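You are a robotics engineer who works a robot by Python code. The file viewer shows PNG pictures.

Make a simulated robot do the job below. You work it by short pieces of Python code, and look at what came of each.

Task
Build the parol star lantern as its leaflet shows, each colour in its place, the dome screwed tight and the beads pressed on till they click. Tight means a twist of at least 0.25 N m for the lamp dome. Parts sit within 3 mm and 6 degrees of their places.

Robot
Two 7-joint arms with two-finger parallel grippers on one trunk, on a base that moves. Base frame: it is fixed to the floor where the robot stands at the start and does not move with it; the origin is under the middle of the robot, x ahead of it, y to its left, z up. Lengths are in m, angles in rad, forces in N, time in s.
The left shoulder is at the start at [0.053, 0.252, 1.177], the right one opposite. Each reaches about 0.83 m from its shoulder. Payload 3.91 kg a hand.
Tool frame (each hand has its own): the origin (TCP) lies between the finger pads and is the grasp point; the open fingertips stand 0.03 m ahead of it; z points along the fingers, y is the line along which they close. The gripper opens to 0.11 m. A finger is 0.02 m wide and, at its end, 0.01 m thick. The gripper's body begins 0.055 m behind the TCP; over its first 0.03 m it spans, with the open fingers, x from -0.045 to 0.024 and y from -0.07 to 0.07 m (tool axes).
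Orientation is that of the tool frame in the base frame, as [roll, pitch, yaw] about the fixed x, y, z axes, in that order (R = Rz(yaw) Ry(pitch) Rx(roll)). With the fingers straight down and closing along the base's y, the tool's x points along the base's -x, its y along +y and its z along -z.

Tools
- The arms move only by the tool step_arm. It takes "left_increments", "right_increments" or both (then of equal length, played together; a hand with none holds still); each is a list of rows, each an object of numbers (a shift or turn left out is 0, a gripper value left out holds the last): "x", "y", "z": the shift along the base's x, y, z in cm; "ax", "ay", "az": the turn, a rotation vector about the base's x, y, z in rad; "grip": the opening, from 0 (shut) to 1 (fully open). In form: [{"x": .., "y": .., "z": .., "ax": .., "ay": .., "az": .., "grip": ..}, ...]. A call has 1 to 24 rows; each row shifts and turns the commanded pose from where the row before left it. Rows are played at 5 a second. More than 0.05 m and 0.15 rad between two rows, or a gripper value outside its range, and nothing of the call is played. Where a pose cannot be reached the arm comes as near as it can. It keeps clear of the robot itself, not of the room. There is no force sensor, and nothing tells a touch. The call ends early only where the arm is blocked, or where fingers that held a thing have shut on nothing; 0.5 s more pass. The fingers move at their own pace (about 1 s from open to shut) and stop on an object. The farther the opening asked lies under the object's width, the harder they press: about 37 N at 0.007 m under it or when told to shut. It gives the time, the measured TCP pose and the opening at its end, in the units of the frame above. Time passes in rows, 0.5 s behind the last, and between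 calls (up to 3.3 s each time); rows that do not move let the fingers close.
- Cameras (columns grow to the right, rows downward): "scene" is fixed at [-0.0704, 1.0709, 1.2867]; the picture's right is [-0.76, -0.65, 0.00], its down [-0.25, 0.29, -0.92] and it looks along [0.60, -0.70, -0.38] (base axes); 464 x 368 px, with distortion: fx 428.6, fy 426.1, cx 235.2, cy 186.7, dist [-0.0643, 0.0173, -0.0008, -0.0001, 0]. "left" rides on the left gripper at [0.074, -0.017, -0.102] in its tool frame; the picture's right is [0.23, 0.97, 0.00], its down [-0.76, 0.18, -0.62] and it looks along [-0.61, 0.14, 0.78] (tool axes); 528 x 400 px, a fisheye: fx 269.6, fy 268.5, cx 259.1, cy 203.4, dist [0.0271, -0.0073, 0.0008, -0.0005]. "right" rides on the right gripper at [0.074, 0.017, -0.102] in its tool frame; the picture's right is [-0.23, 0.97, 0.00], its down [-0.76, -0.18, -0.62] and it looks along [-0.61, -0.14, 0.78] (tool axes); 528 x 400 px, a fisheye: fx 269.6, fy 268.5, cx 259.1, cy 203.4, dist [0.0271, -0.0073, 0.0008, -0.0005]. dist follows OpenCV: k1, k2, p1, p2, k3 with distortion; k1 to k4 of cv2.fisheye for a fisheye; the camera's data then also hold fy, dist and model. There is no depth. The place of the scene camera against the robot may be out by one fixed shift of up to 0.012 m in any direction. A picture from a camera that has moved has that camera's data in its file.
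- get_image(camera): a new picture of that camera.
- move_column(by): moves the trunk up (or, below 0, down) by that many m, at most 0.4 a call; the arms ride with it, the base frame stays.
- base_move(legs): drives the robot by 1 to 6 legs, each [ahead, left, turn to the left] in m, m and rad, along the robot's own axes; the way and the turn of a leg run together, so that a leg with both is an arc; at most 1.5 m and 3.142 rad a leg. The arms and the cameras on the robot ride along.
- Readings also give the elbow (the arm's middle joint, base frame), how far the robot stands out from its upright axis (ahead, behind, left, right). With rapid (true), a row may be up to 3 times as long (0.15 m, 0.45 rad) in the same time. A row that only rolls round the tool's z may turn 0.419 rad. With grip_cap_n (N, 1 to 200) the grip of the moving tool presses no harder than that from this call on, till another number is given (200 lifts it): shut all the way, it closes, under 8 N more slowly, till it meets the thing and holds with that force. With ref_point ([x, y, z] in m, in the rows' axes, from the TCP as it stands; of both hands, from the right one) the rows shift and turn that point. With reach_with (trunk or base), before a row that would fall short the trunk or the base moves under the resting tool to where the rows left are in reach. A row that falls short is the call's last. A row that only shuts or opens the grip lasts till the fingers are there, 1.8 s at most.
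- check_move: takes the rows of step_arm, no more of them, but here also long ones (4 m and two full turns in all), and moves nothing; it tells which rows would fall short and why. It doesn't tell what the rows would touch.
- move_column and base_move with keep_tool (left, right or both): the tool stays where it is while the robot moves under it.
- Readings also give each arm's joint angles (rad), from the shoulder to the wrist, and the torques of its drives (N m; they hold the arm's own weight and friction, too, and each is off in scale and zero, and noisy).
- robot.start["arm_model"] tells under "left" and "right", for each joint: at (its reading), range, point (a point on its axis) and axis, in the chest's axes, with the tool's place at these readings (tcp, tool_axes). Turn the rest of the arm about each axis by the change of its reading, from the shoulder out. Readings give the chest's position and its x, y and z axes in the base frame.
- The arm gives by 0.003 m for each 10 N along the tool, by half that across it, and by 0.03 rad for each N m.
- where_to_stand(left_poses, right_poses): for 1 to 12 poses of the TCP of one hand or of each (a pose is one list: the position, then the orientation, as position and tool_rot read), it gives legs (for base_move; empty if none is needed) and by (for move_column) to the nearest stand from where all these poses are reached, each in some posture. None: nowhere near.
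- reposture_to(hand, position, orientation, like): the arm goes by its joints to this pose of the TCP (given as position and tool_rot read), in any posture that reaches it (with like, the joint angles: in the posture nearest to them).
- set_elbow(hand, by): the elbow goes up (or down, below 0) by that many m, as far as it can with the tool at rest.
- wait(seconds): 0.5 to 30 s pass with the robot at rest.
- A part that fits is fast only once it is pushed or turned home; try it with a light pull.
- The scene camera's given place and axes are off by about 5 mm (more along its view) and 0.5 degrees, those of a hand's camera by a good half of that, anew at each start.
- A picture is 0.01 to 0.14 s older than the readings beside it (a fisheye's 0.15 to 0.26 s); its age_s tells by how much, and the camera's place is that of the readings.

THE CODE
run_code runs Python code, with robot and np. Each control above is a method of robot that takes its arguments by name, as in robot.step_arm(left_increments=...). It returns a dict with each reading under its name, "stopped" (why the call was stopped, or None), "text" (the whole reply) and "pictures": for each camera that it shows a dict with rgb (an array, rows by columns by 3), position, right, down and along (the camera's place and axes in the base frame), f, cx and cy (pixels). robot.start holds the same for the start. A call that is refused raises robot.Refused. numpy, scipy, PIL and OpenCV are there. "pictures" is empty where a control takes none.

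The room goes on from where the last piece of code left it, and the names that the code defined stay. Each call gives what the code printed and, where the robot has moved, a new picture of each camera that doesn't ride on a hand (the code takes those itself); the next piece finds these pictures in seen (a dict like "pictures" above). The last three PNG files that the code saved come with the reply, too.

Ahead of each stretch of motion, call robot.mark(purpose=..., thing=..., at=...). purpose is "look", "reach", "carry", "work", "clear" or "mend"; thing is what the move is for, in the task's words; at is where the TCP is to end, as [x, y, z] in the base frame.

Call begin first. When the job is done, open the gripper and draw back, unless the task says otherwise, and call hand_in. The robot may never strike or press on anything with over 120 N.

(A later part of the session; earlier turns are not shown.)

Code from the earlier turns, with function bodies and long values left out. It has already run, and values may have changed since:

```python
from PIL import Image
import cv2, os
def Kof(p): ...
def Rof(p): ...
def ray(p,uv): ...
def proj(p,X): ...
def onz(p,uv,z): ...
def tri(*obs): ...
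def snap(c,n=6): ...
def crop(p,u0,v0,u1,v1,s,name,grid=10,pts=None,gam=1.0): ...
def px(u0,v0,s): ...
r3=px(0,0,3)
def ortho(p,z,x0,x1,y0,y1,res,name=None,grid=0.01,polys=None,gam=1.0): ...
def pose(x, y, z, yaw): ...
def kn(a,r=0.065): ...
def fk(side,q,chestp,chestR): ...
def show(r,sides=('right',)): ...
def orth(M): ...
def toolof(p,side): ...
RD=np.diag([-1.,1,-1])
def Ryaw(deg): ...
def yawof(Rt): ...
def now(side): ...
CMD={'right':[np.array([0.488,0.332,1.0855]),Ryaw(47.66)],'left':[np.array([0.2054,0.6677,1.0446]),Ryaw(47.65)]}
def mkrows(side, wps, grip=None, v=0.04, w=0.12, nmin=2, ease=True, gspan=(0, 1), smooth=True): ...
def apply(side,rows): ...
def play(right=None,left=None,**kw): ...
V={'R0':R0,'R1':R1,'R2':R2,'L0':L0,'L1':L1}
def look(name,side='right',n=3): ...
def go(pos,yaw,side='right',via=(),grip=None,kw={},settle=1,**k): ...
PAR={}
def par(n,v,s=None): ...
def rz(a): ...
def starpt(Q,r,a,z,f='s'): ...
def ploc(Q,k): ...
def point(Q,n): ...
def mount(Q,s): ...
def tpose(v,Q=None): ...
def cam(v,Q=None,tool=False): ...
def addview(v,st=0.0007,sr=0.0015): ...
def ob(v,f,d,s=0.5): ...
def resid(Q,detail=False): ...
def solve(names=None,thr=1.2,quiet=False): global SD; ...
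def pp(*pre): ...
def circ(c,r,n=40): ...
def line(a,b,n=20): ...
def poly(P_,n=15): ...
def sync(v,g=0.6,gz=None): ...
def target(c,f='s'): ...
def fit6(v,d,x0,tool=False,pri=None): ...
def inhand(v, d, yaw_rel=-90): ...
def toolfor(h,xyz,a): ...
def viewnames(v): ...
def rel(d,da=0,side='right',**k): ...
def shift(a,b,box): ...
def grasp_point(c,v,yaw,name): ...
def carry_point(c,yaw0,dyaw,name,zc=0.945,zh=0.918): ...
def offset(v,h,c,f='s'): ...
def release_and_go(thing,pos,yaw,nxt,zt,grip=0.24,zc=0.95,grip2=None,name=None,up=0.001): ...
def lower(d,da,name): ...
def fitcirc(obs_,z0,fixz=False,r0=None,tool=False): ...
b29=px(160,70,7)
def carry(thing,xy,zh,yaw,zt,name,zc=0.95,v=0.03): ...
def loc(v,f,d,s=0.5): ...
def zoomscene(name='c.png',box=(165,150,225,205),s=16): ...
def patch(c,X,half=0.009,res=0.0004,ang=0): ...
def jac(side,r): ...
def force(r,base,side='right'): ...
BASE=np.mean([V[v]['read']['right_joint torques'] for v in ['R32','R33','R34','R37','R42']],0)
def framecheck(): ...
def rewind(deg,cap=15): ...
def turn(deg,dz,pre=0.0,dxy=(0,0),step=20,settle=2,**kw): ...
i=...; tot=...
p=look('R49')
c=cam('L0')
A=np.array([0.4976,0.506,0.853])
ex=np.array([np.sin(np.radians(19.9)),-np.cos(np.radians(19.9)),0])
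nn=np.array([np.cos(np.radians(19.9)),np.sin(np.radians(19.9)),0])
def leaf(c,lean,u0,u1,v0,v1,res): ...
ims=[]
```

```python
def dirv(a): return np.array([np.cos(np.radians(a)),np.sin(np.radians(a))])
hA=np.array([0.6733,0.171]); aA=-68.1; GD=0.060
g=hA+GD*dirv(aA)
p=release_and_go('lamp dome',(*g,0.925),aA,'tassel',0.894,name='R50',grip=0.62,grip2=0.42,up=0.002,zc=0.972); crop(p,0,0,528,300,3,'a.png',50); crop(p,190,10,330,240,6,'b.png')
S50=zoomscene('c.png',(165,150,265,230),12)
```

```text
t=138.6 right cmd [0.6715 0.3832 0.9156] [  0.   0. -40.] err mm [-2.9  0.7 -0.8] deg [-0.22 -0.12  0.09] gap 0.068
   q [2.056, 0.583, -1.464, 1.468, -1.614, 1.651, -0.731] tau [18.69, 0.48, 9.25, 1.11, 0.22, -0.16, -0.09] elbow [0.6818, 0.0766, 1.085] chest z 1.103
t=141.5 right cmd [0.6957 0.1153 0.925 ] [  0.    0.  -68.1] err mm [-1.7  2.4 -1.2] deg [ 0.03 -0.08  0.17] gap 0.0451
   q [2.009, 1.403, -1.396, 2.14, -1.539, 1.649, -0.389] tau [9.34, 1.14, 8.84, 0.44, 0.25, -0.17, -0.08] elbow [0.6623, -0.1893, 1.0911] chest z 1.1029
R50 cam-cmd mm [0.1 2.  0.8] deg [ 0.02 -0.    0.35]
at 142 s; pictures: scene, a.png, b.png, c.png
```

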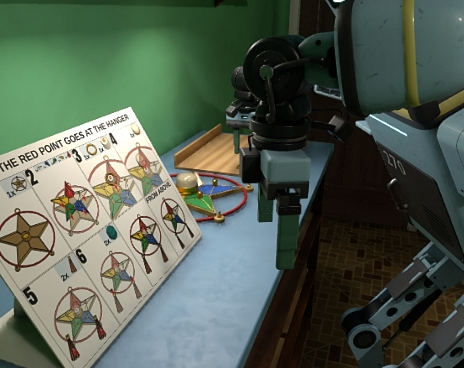

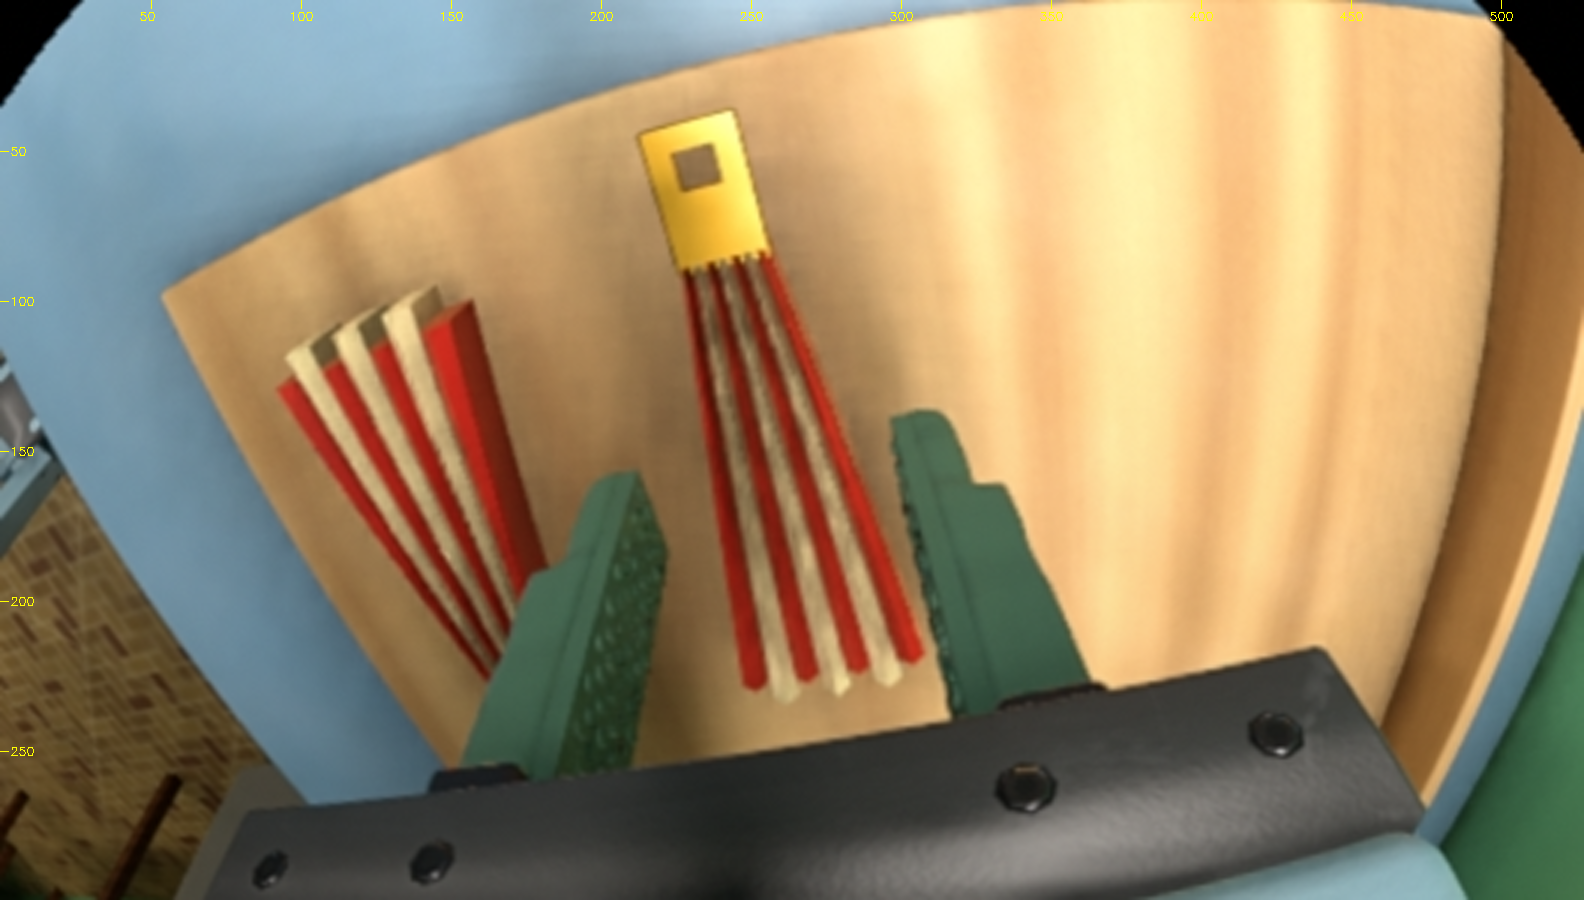

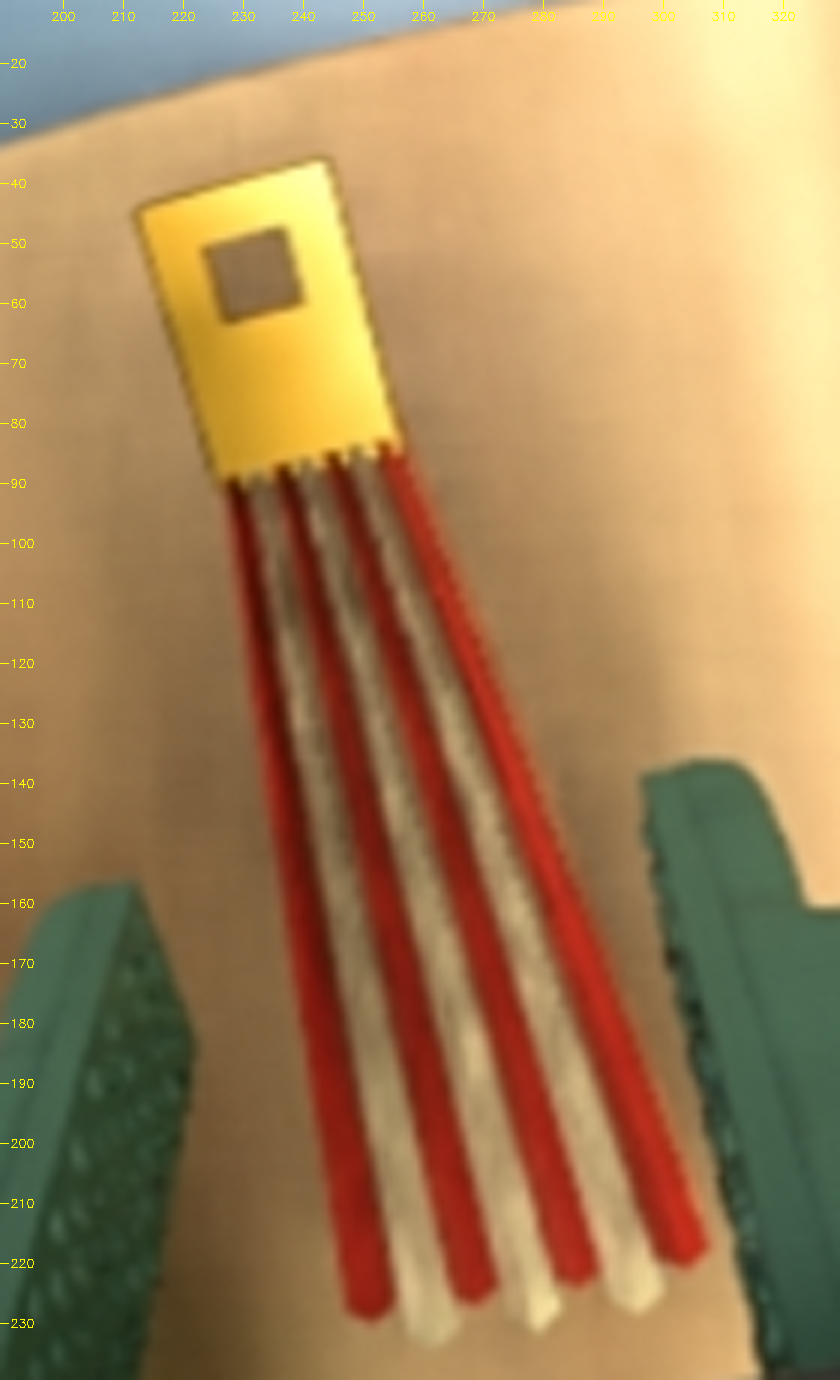

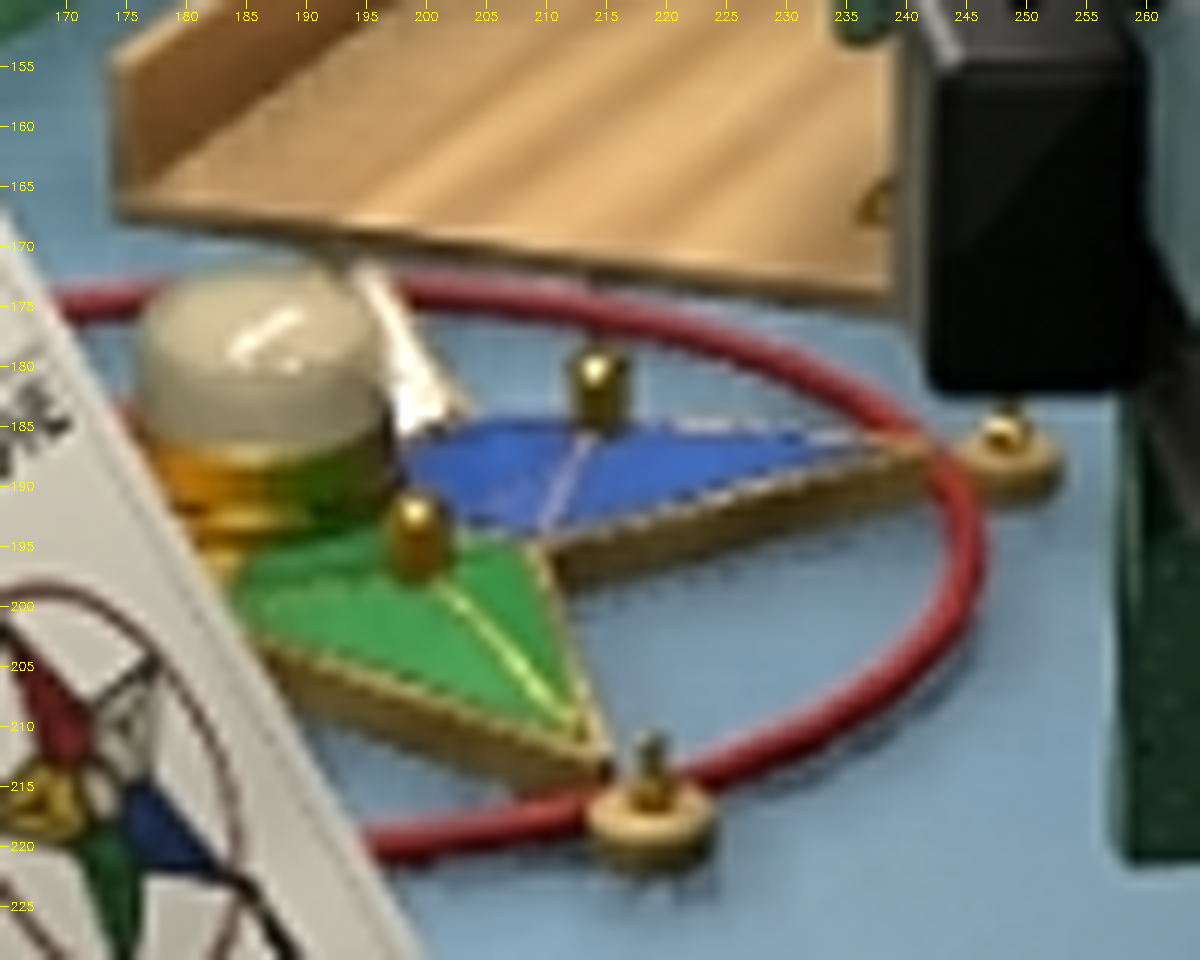

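```python
b50=px(190,10,6); addview('R50')
def tassel(v,f,hole,tail,z):
    c=cam(v); H=onz(c,[f(*q) for q in hole],z); T=onz(c,[f(*q) for q in tail],z); h=H.mean(0); d=T.mean(0)-h
    a=np.degrees(np.arctan2(d[1],d[0])); print('hole',h,'sides mm',(np.linalg.norm(H-np.roll(H,1,0),axis=1)*1000).round(1),'dir',a.round(2),'len',np.linalg.norm(d).round(4),'tail width',np.linalg.norm(T[0]-T[1]).round(4)); return h,a
h,a=tassel('R50',b50,[(201,246),(286,224),(305,303),(226,324)],[(346,1310),(711,1246)],0.876)
sync('R50',0.8); g=h[:2]+GD*dirv(a)
rows=mkrows('right',[((*g,0.8945),Ryaw(a))],v=0.012)+[{'x':0.0},{'grip':0.0}]
r=play(right=rows,grip_cap_n=12); p=look('R51'); crop(p,180,20,340,260,6,'a.png')
```

```text
hole [0.6732 0.1708 0.876 ] sides mm [7.7 7.8 7.6 7.4] dir -67.6 len 0.1243 tail width 0.0477
t=144.4 right cmd [0.6961 0.1153 0.8945] [  0.    0.  -67.6] err mm [-2.  -2.3 -1. ] deg [-0.01  0.03 -0.45] gap 0.0309
   q [1.941, 1.417, -1.428, 2.145, -1.6, 1.571, -0.396] tau [9.23, 1.73, 8.87, 0.78, 0.2, -0.21, -0.08] elbow [0.6628, -0.192, 1.0839] chest z 1.1029
R51 cam-cmd mm [-0.7 -1.2 -0.7] deg [ 0.02 -0.13 -0.3 ]
at 144 s; pictures: scene, a.png
```

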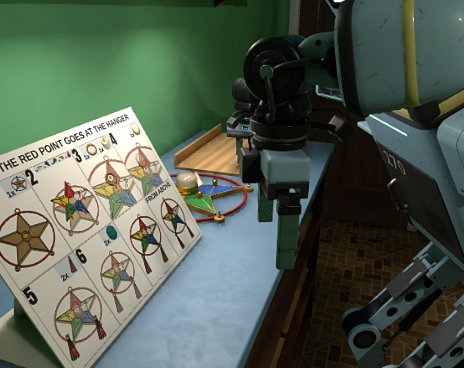

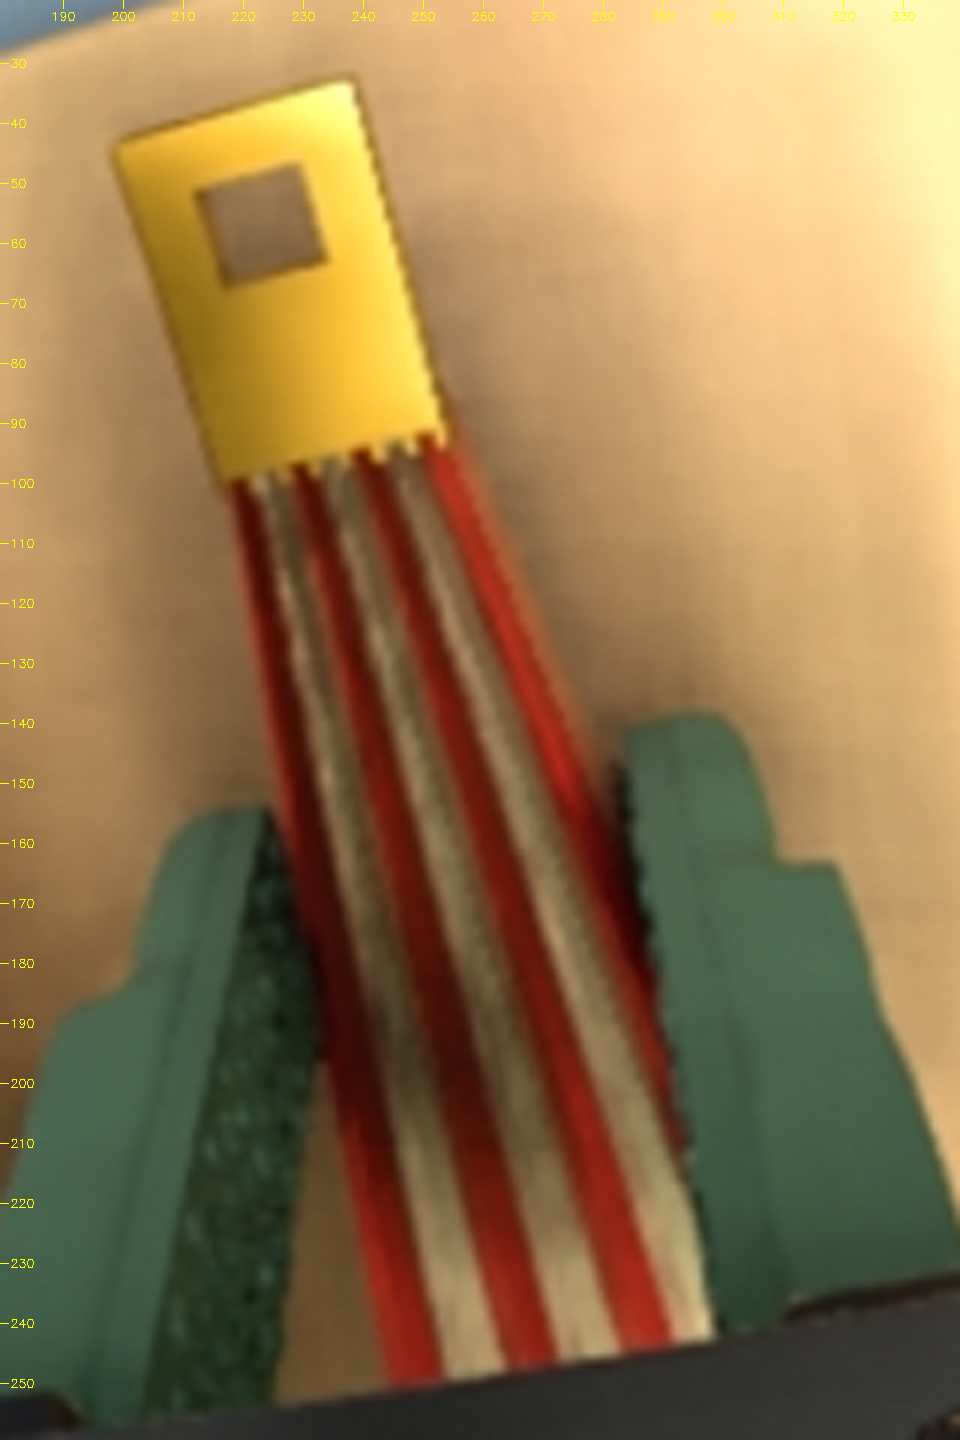

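```python
b51=px(180,20,6); addview('R51')
par('ux',PAR['sx'],0.003); par('uy',PAR['sy'],0.003); par('ua',PAR['sa'],0.02)
def tassel_inhand(v,f,hole,tail,z):
    h,a=tassel(v,f,hole,tail,z); t,Rt=tpose(v); U=Rt@RD; hl=U.T@(h-t); al=(a-yawof(Rt)[2]+180)%360-180; print('in hand',hl,al); return hl,al
hl,al=tassel_inhand('R51',b51,[(192,191),(301,161),(330,262),(223,290)],[(562,1355),(562,1355)],0.876)
pg=point(PAR,'pin.G.u'); yaw=np.degrees(PAR['ua'])-180-al; xy=(pg-rz(np.radians(yaw))@hl)[:2]
p=carry('tassel',xy,0.906,yaw,0.884,'R52',zc=0.936); crop(p,0,0,528,300,3,'a.png',50); crop(p,180,20,340,260,6,'b.png'); crop(p,180,10,280,110,11,'c.png')
```

```text
hole [0.6718 0.1709 0.876 ] sides mm [7.7 8.  7.7 8. ] dir -68.97 len 0.1177 tail width 0.0
in hand [-0.0615 -0.0006 -0.0178] -1.0736513671019736
t=148.5 right cmd [0.4565 0.4097 0.906 ] [   0.     0.  -159.9] err mm [-2.1 -0.4 -2. ] deg [ 0.09  0.03 -0.38] gap 0.0309
   q [2.072, 0.297, -1.539, 1.77, -1.59, 1.597, 1.957] tau [17.18, 0.41, 9.51, 1.16, 0.18, -0.14, -0.12] elbow [0.6376, 0.1615, 1.0877] chest z 1.1036
R52 cam-cmd mm [-2.4 -0.2 -1.1] deg [-0.06  0.12 -0.29]
at 149 s; pictures: scene, a.png, b.png, c.png
```

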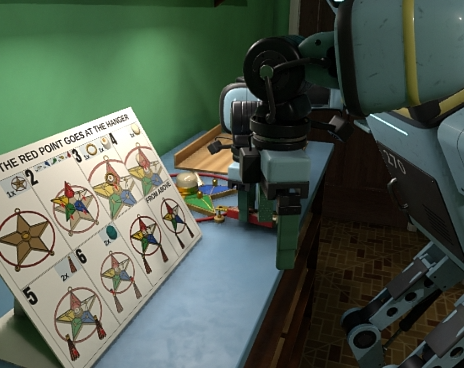

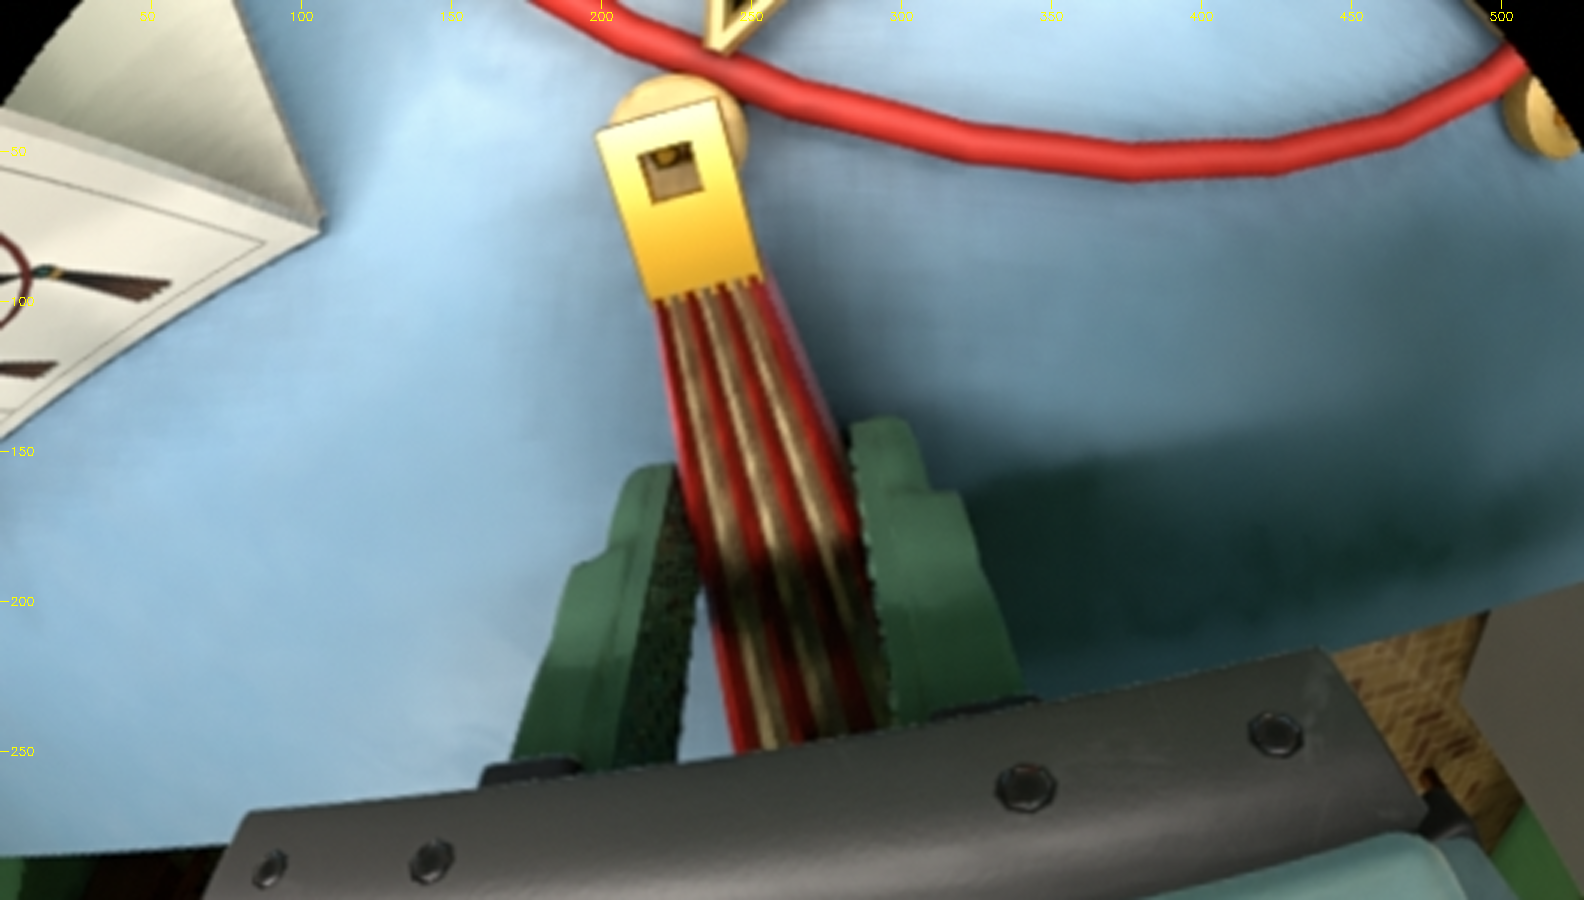

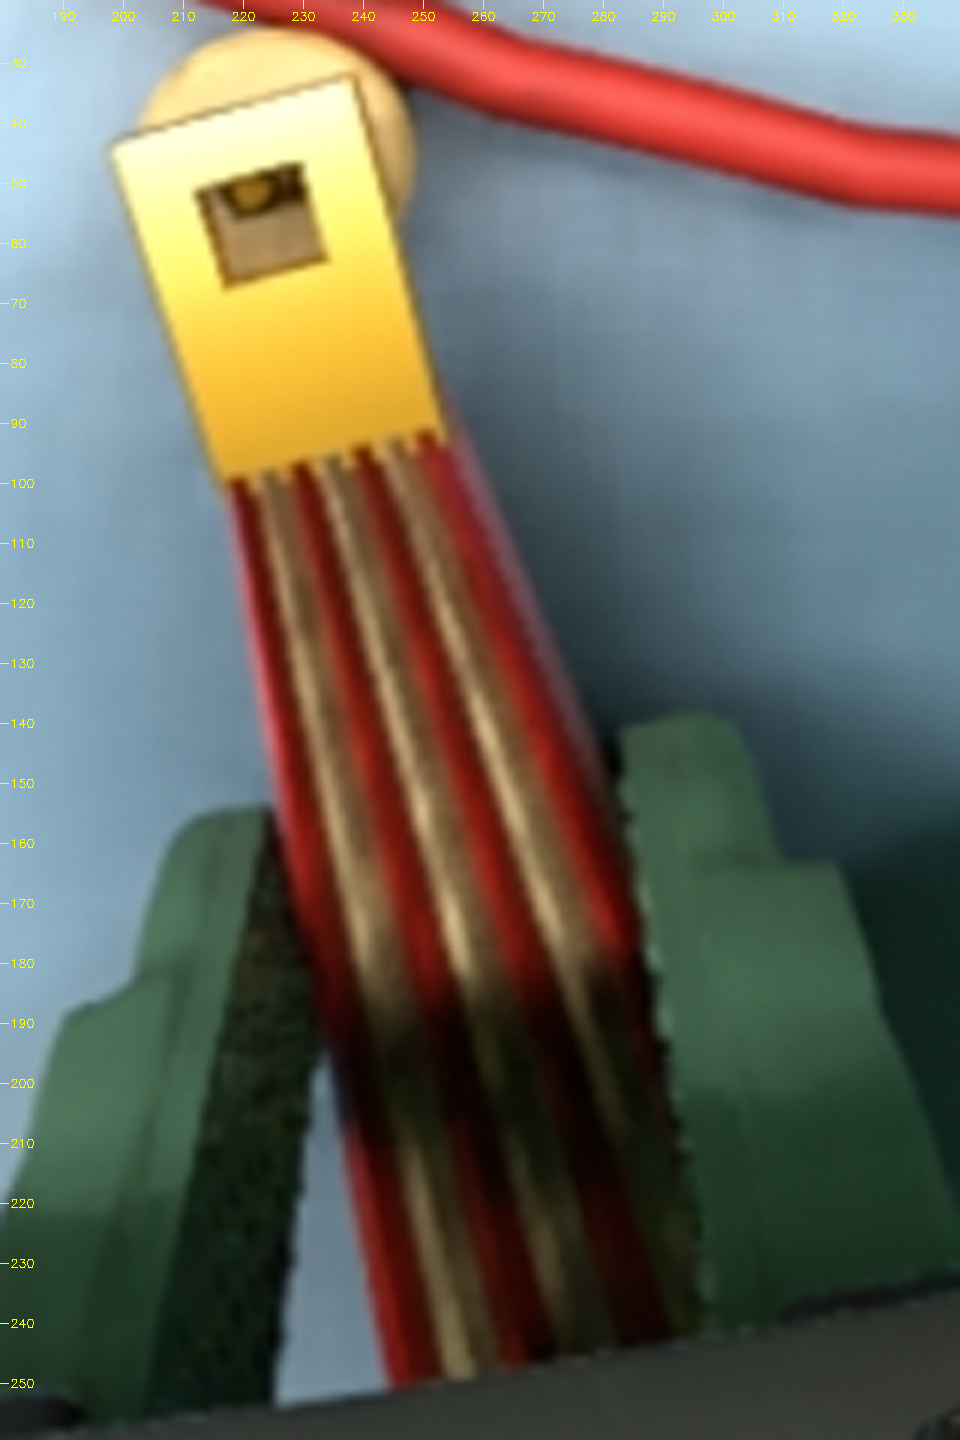

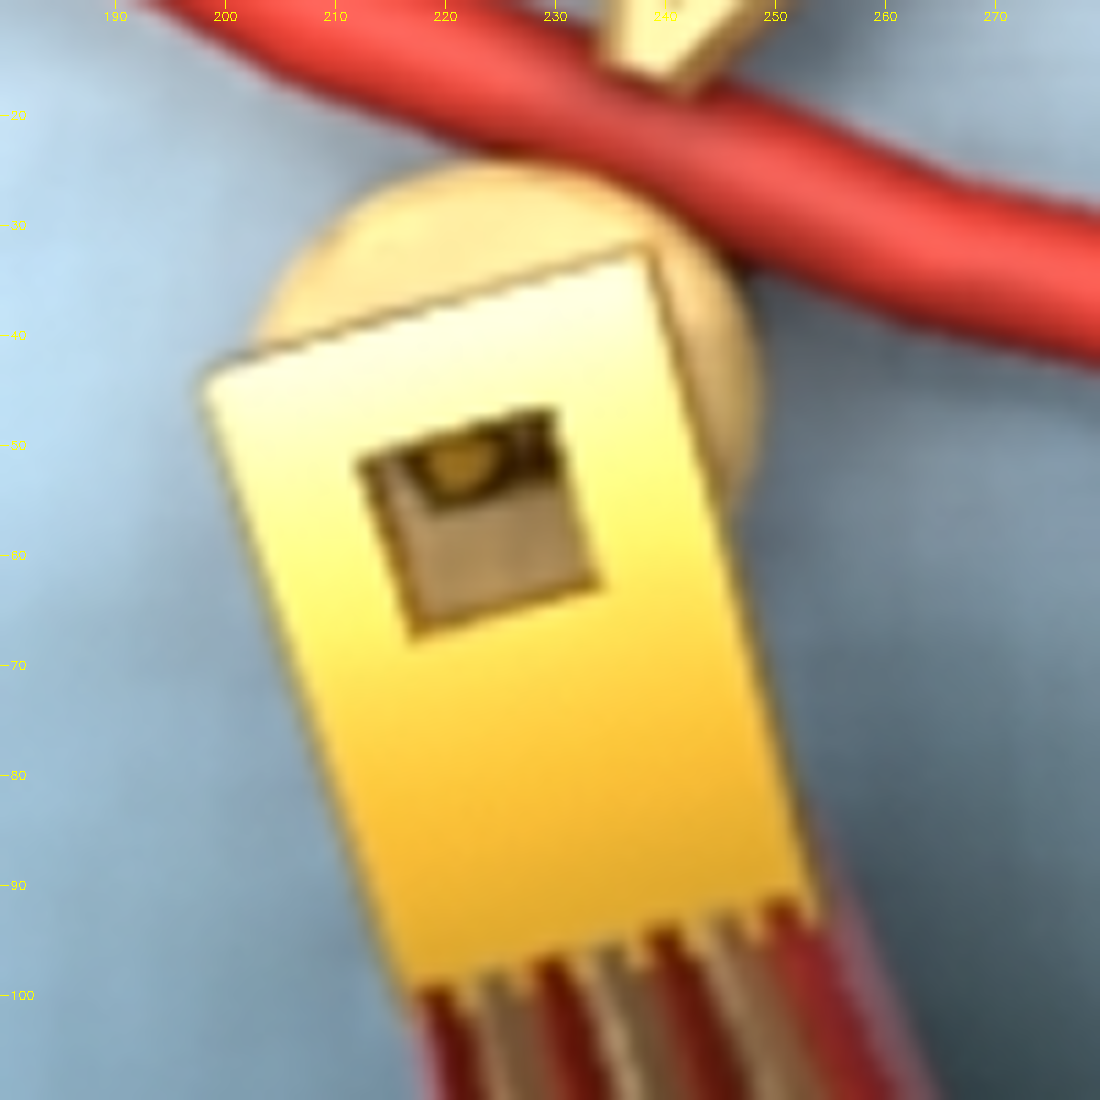

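```python
c52=px(180,10,11); addview('R52')
HOLE=[(353,459),(556,405),(606,589),(411,645)]
def eye_off(v,pin,disc=None,hole=None):
    addview(v); t,Rt=tpose(v); c=cam(v); h=onz(c,[c52(*q) for q in (hole or HOLE)],t[2]+hl[2]).mean(0); q=onz(c,c52(*pin),PAR['zpin'])
    print('hole',h,'pin',q,'d mm',((q-h)*1000).round(2))
    if disc: dd=fitcirc([(v,c52,disc)],PAR['zp'],True); print('disc d',((dd[:2]-h[:2])*1000).round(2))
    return (q-h)[:2]
d=eye_off('R52',(460,464),[(255,325),(300,245),(390,182),(500,157),(600,170),(735,295),(765,400),(745,505)])
c0=CMD['right'][0].copy(); R_=CMD['right'][1]
r=go(c0+[*d,-0.0105],R_,via=[(c0+[*d,-0.0015],R_)],v=0.003,settle=3)
p=look('R53'); crop(p,180,10,280,110,11,'c.png')
```

```text
hole [0.5117 0.4307 0.8871] pin [0.5128 0.4329 0.8772] d mm [ 1.08  2.17 -9.9 ]
circle [0.5135 0.4331 0.8615 0.0123] rms mm 0.08
disc d [1.76 2.39]
t=150.2 right cmd [0.4576 0.4118 0.8955] [   0.     0.  -159.9] err mm [-3.1 -0.5 -0.6] deg [ 0.09  0.03 -0.32] gap 0.0309
   q [2.056, 0.295, -1.552, 1.765, -1.607, 1.585, 1.953] tau [17.09, 0.27, 9.56, 1.01, 0.23, -0.16, -0.09] elbow [0.6387, 0.1615, 1.0804] chest z 1.1036
R53 cam-cmd mm [-2.2 -0.1 -0. ] deg [ 0.07  0.14 -0.31]
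at 150 s; pictures: scene, c.png
```

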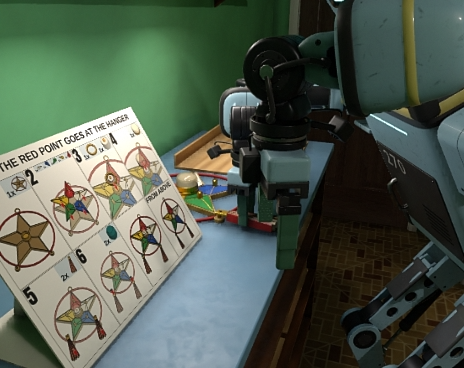

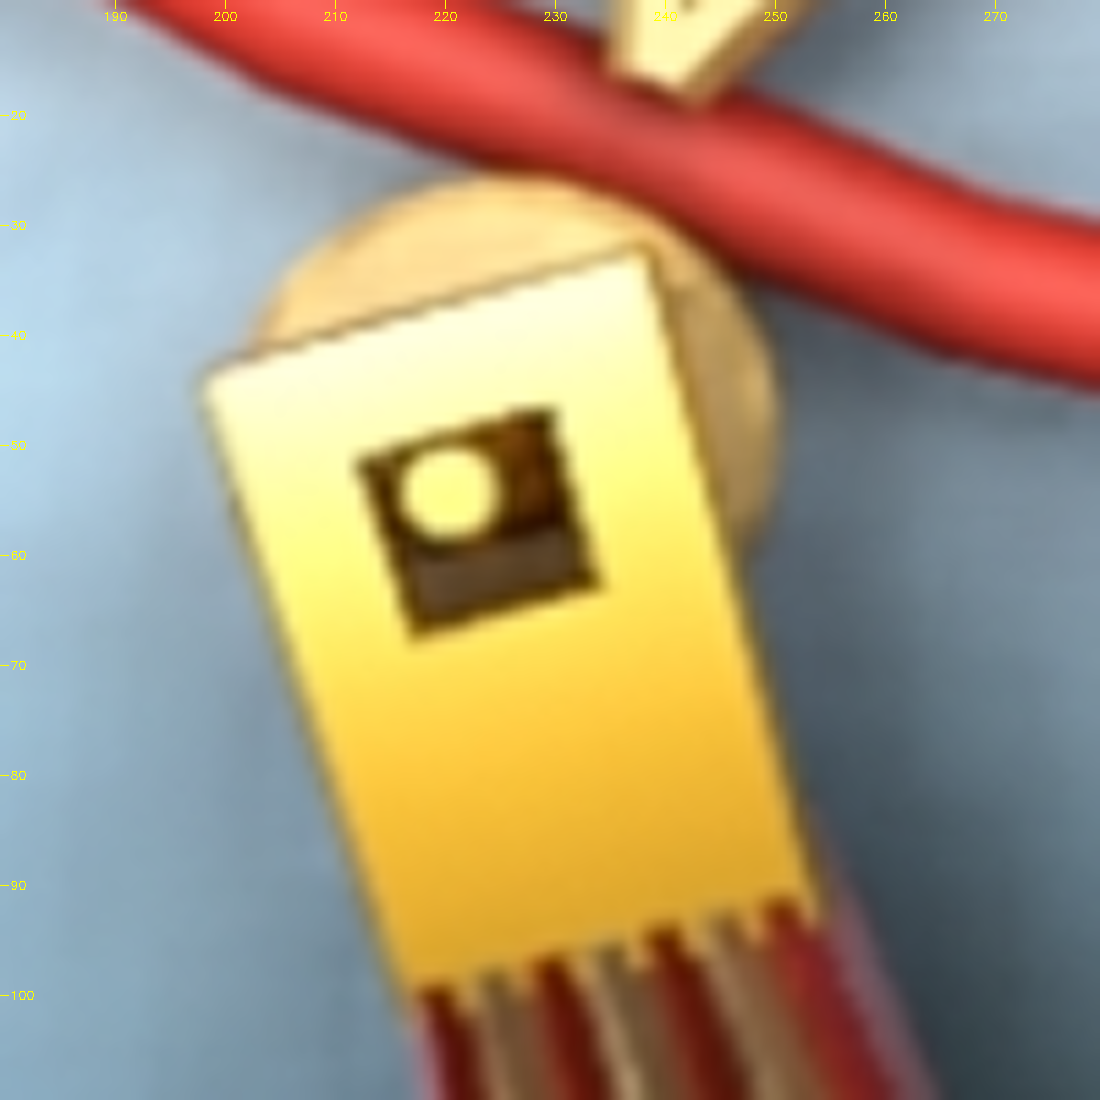

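```python
d=eye_off('R53',(449,493),[(250,335),(295,258),(390,198),(500,173),(600,187),(750,315),(781,420),(757,535)])
d=d+[0.0003,0.0001]
c0=CMD['right'][0].copy()
r=go(c0+[*d,-0.0045],R_,via=[(c0+[*d,-0.0015],R_)],v=0.003,settle=3)
p=look('R54'); crop(p,180,10,280,110,11,'c.png',gam=0.8)
```

```text
hole [0.513  0.433  0.8777] pin [0.5141 0.4344 0.8772] d mm [ 1.11  1.39 -0.5 ]
circle [0.5145 0.4343 0.8615 0.0121] rms mm 0.09
disc d [1.51 1.26]
t=151.5 right cmd [0.459  0.4133 0.891 ] [   0.     0.  -159.9] err mm [-2.8 -0.7 -2.8] deg [ 0.09  0.03 -0.32] gap 0.0309
   q [2.049, 0.295, -1.557, 1.758, -1.616, 1.578, 1.946] tau [17.21, 0.44, 9.53, 1.07, 0.22, -0.14, -0.09] elbow [0.6403, 0.1602, 1.0789] chest z 1.1036
R54 cam-cmd mm [-1.7 -0.7 -0.3] deg [ 0.05  0.15 -0.16]
at 152 s; pictures: scene, c.png
```

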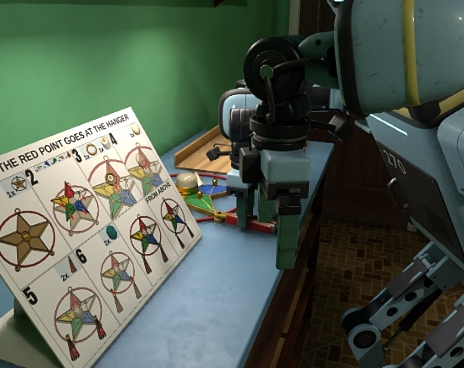

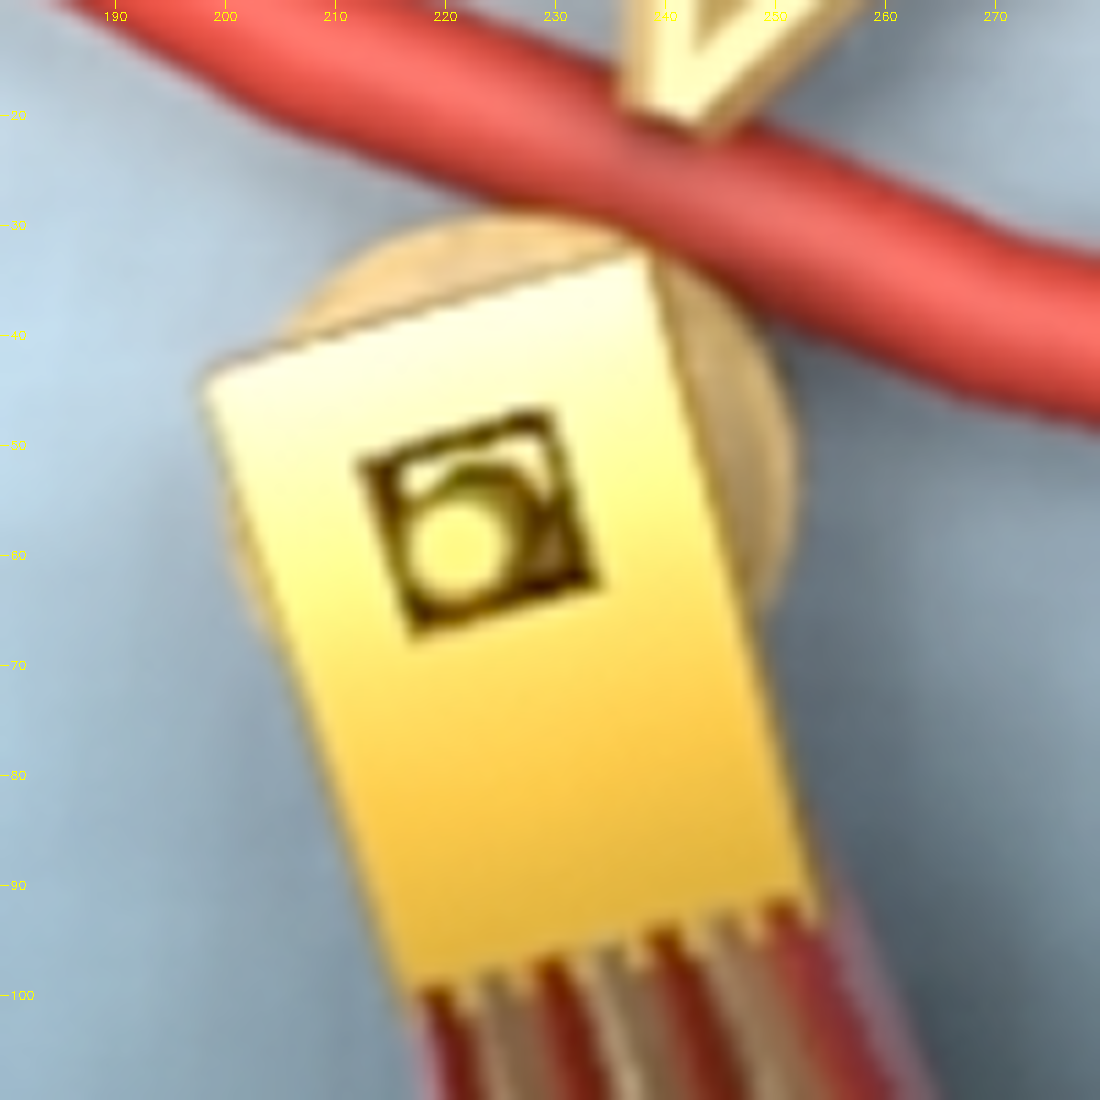

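```python
d=eye_off('R54',(461,549),[(285,325),(390,238),(520,208),(620,222),(765,345),(802,460),(772,595),(232,560),(262,625)])
if np.abs(d).max()<0.0007:
    r=rel([d[0]*0.5,d[1]*0.5,-0.0068],v=0.0028,settle=2)
    BG=np.mean([V[v]['read']['right_joint torques'] for v in ['R52','R53','R54']],0); force(r,BG)
    p=look('R55'); crop(p,180,10,280,110,11,'c.png',gam=0.8); S55=zoomscene('b.png',(205,195,265,235),20)
```

```text
hole [0.5148 0.4341 0.8729] pin [0.5145 0.4343 0.8772] d mm [-0.37  0.19  4.28]
circle [0.5148 0.4343 0.8615 0.0122] rms mm 0.15
disc d [-0.05  0.15]
t=152.8 right cmd [0.4588 0.4134 0.8842] [   0.     0.  -159.9] err mm [-2.1 -0.5  0.2] deg [-0.02 -0.01 -0.32] gap 0.0309
   q [2.04, 0.293, -1.562, 1.754, -1.625, 1.571, 1.946] tau [16.35, -0.53, 8.61, 1.01, 0.19, -0.18, -0.09] elbow [0.636, 0.1601, 1.076] chest z 1.1036
force on tool [ 0.4 -0.4  2.6] torque [0.03 0.05 0.01]
R55 cam-cmd mm [-1.6 -1.1 -0.1] deg [ 0.01  0.1  -0.22]
at 153 s; pictures: scene, c.png, b.png
```

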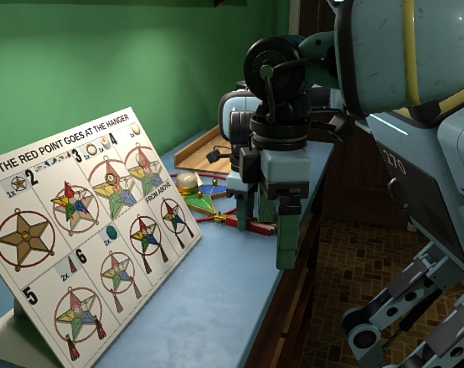

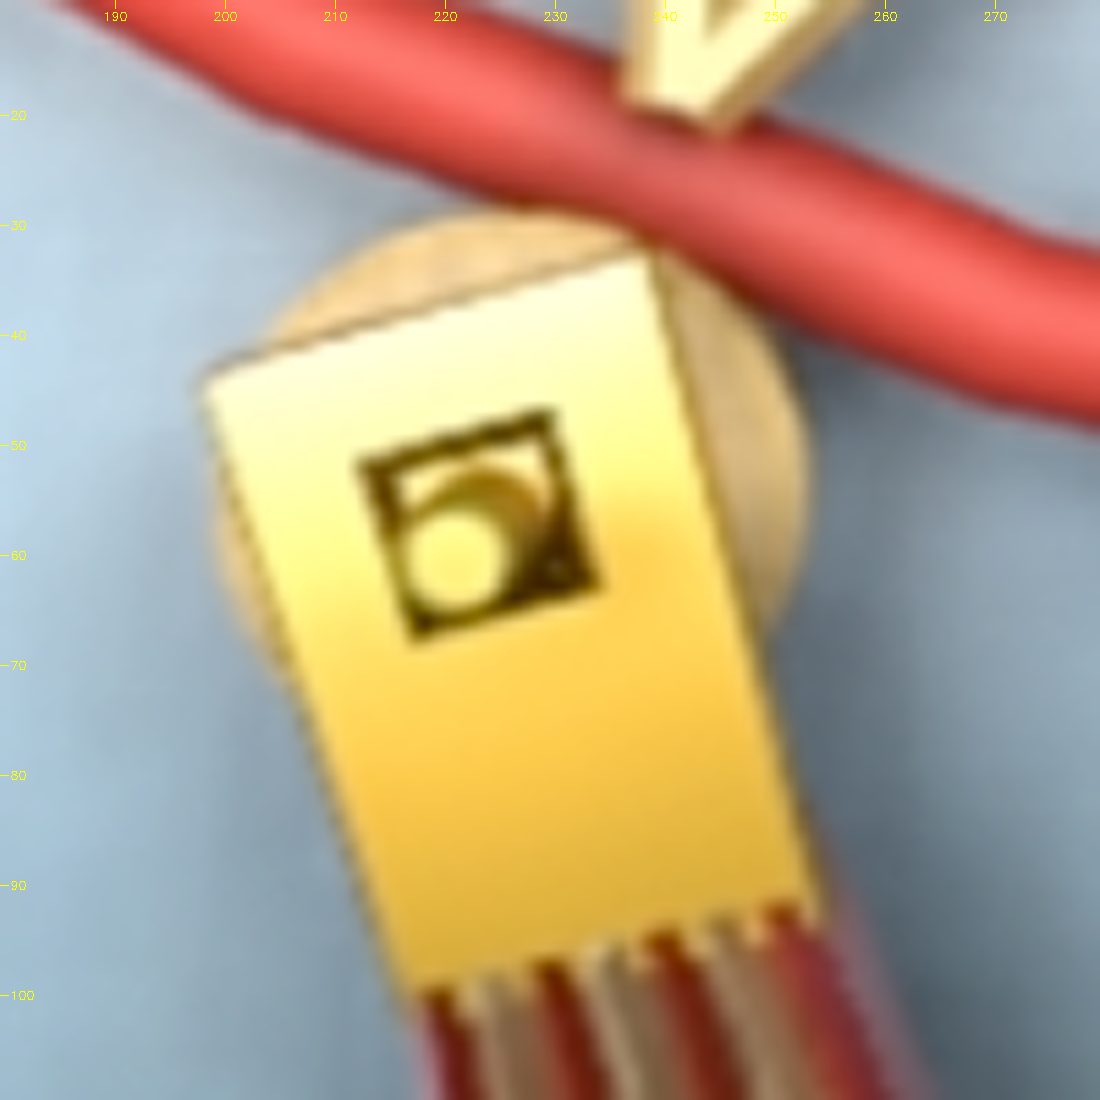

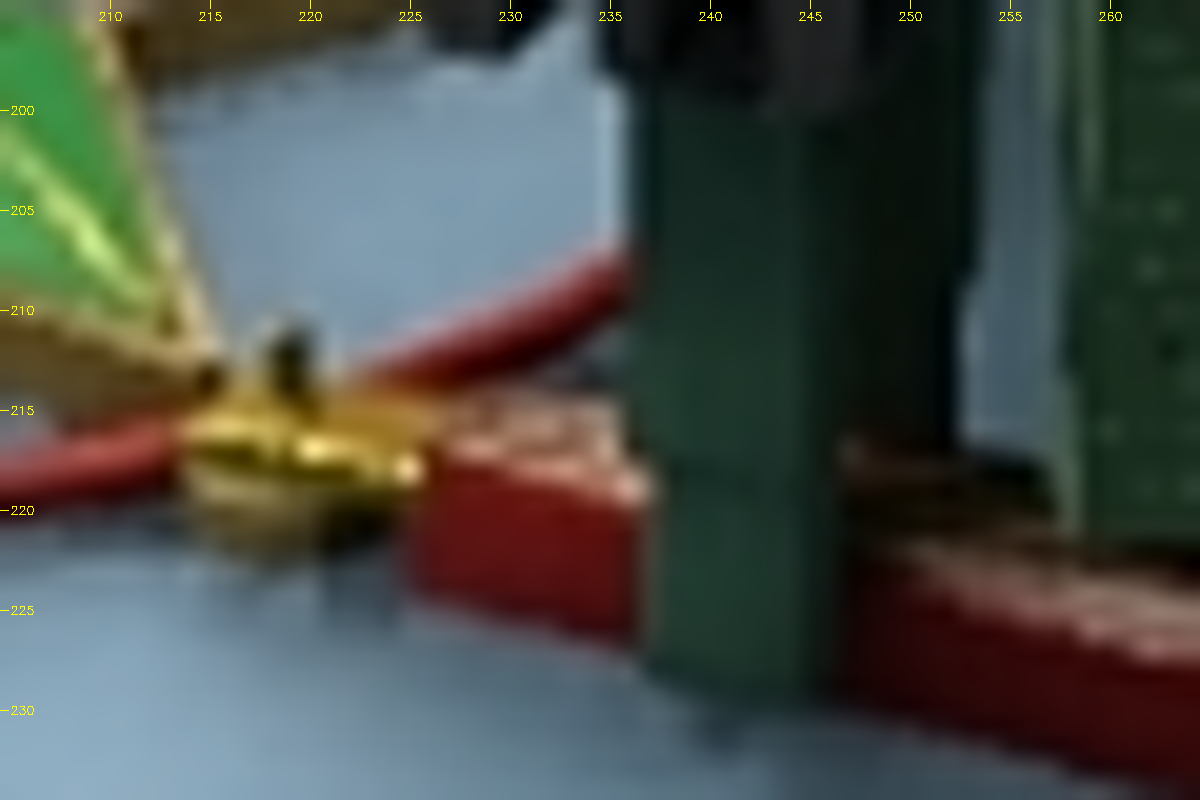

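```python
hB=onz(cam('R40'),b29(1070,657),0.876); tB=onz(cam('R50'),r3(340,336),0.876); aB=np.degrees(np.arctan2(*(tB-hB)[1::-1])); print(hB,tB,aB)
g=hB[:2]+GD*dirv(aB)
chk=robot.check_move(right_increments=mkrows('right',[((0.54,0.24,0.93),Ryaw(-205)),((*g,0.925),Ryaw(aB-360)),((*g,0.894),Ryaw(aB-360))],w=0.14))['text']; print(chk)
if 'every row' in chk:
    p=release_and_go('tassel',(*g,0.922),aB-360,'second tassel',0.894,name='R56',grip=0.42,zc=0.932); crop(p,0,0,528,300,3,'a.png',50); crop(p,190,10,330,240,6,'b.png')
    S56=zoomscene('c.png',(165,150,265,240),10)
```

```text
[0.6529 0.0106 0.876 ] [0.6013 0.1311 0.876 ] 113.1987903067098
every row is in reach
t=153.3 right cmd [0.4588 0.4134 0.8852] [   0.     0.  -159.9] err mm [-2.8 -0.3 -1.8] deg [-0.02 -0.01 -0.32] gap 0.0455
   q [2.039, 0.293, -1.564, 1.754, -1.627, 1.571, 1.946] tau [16.7, -0.1, 9.36, 1.35, 0.15, -0.23, -0.07] elbow [0.6368, 0.1611, 1.0725] chest z 1.1035
t=156.8 right cmd [0.6293 0.0658 0.922 ] [  0.    0.  113.2] err mm [-3.2  0.7 -0.5] deg [ 0.1  -0.37 -0.23] gap 0.0455
   q [2.063, 1.595, -1.463, 2.442, -1.524, 1.616, 2.848] tau [6.28, -0.04, 7.86, 0.35, 0.17, -0.08, -0.06] elbow [0.6286, -0.2413, 1.0984] chest z 1.1023
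R56 cam-cmd mm [-2.   1.4 -0.9] deg [ 0.1  -0.46 -0.21]
at 157 s; pictures: scene, a.png, b.png, c.png
```

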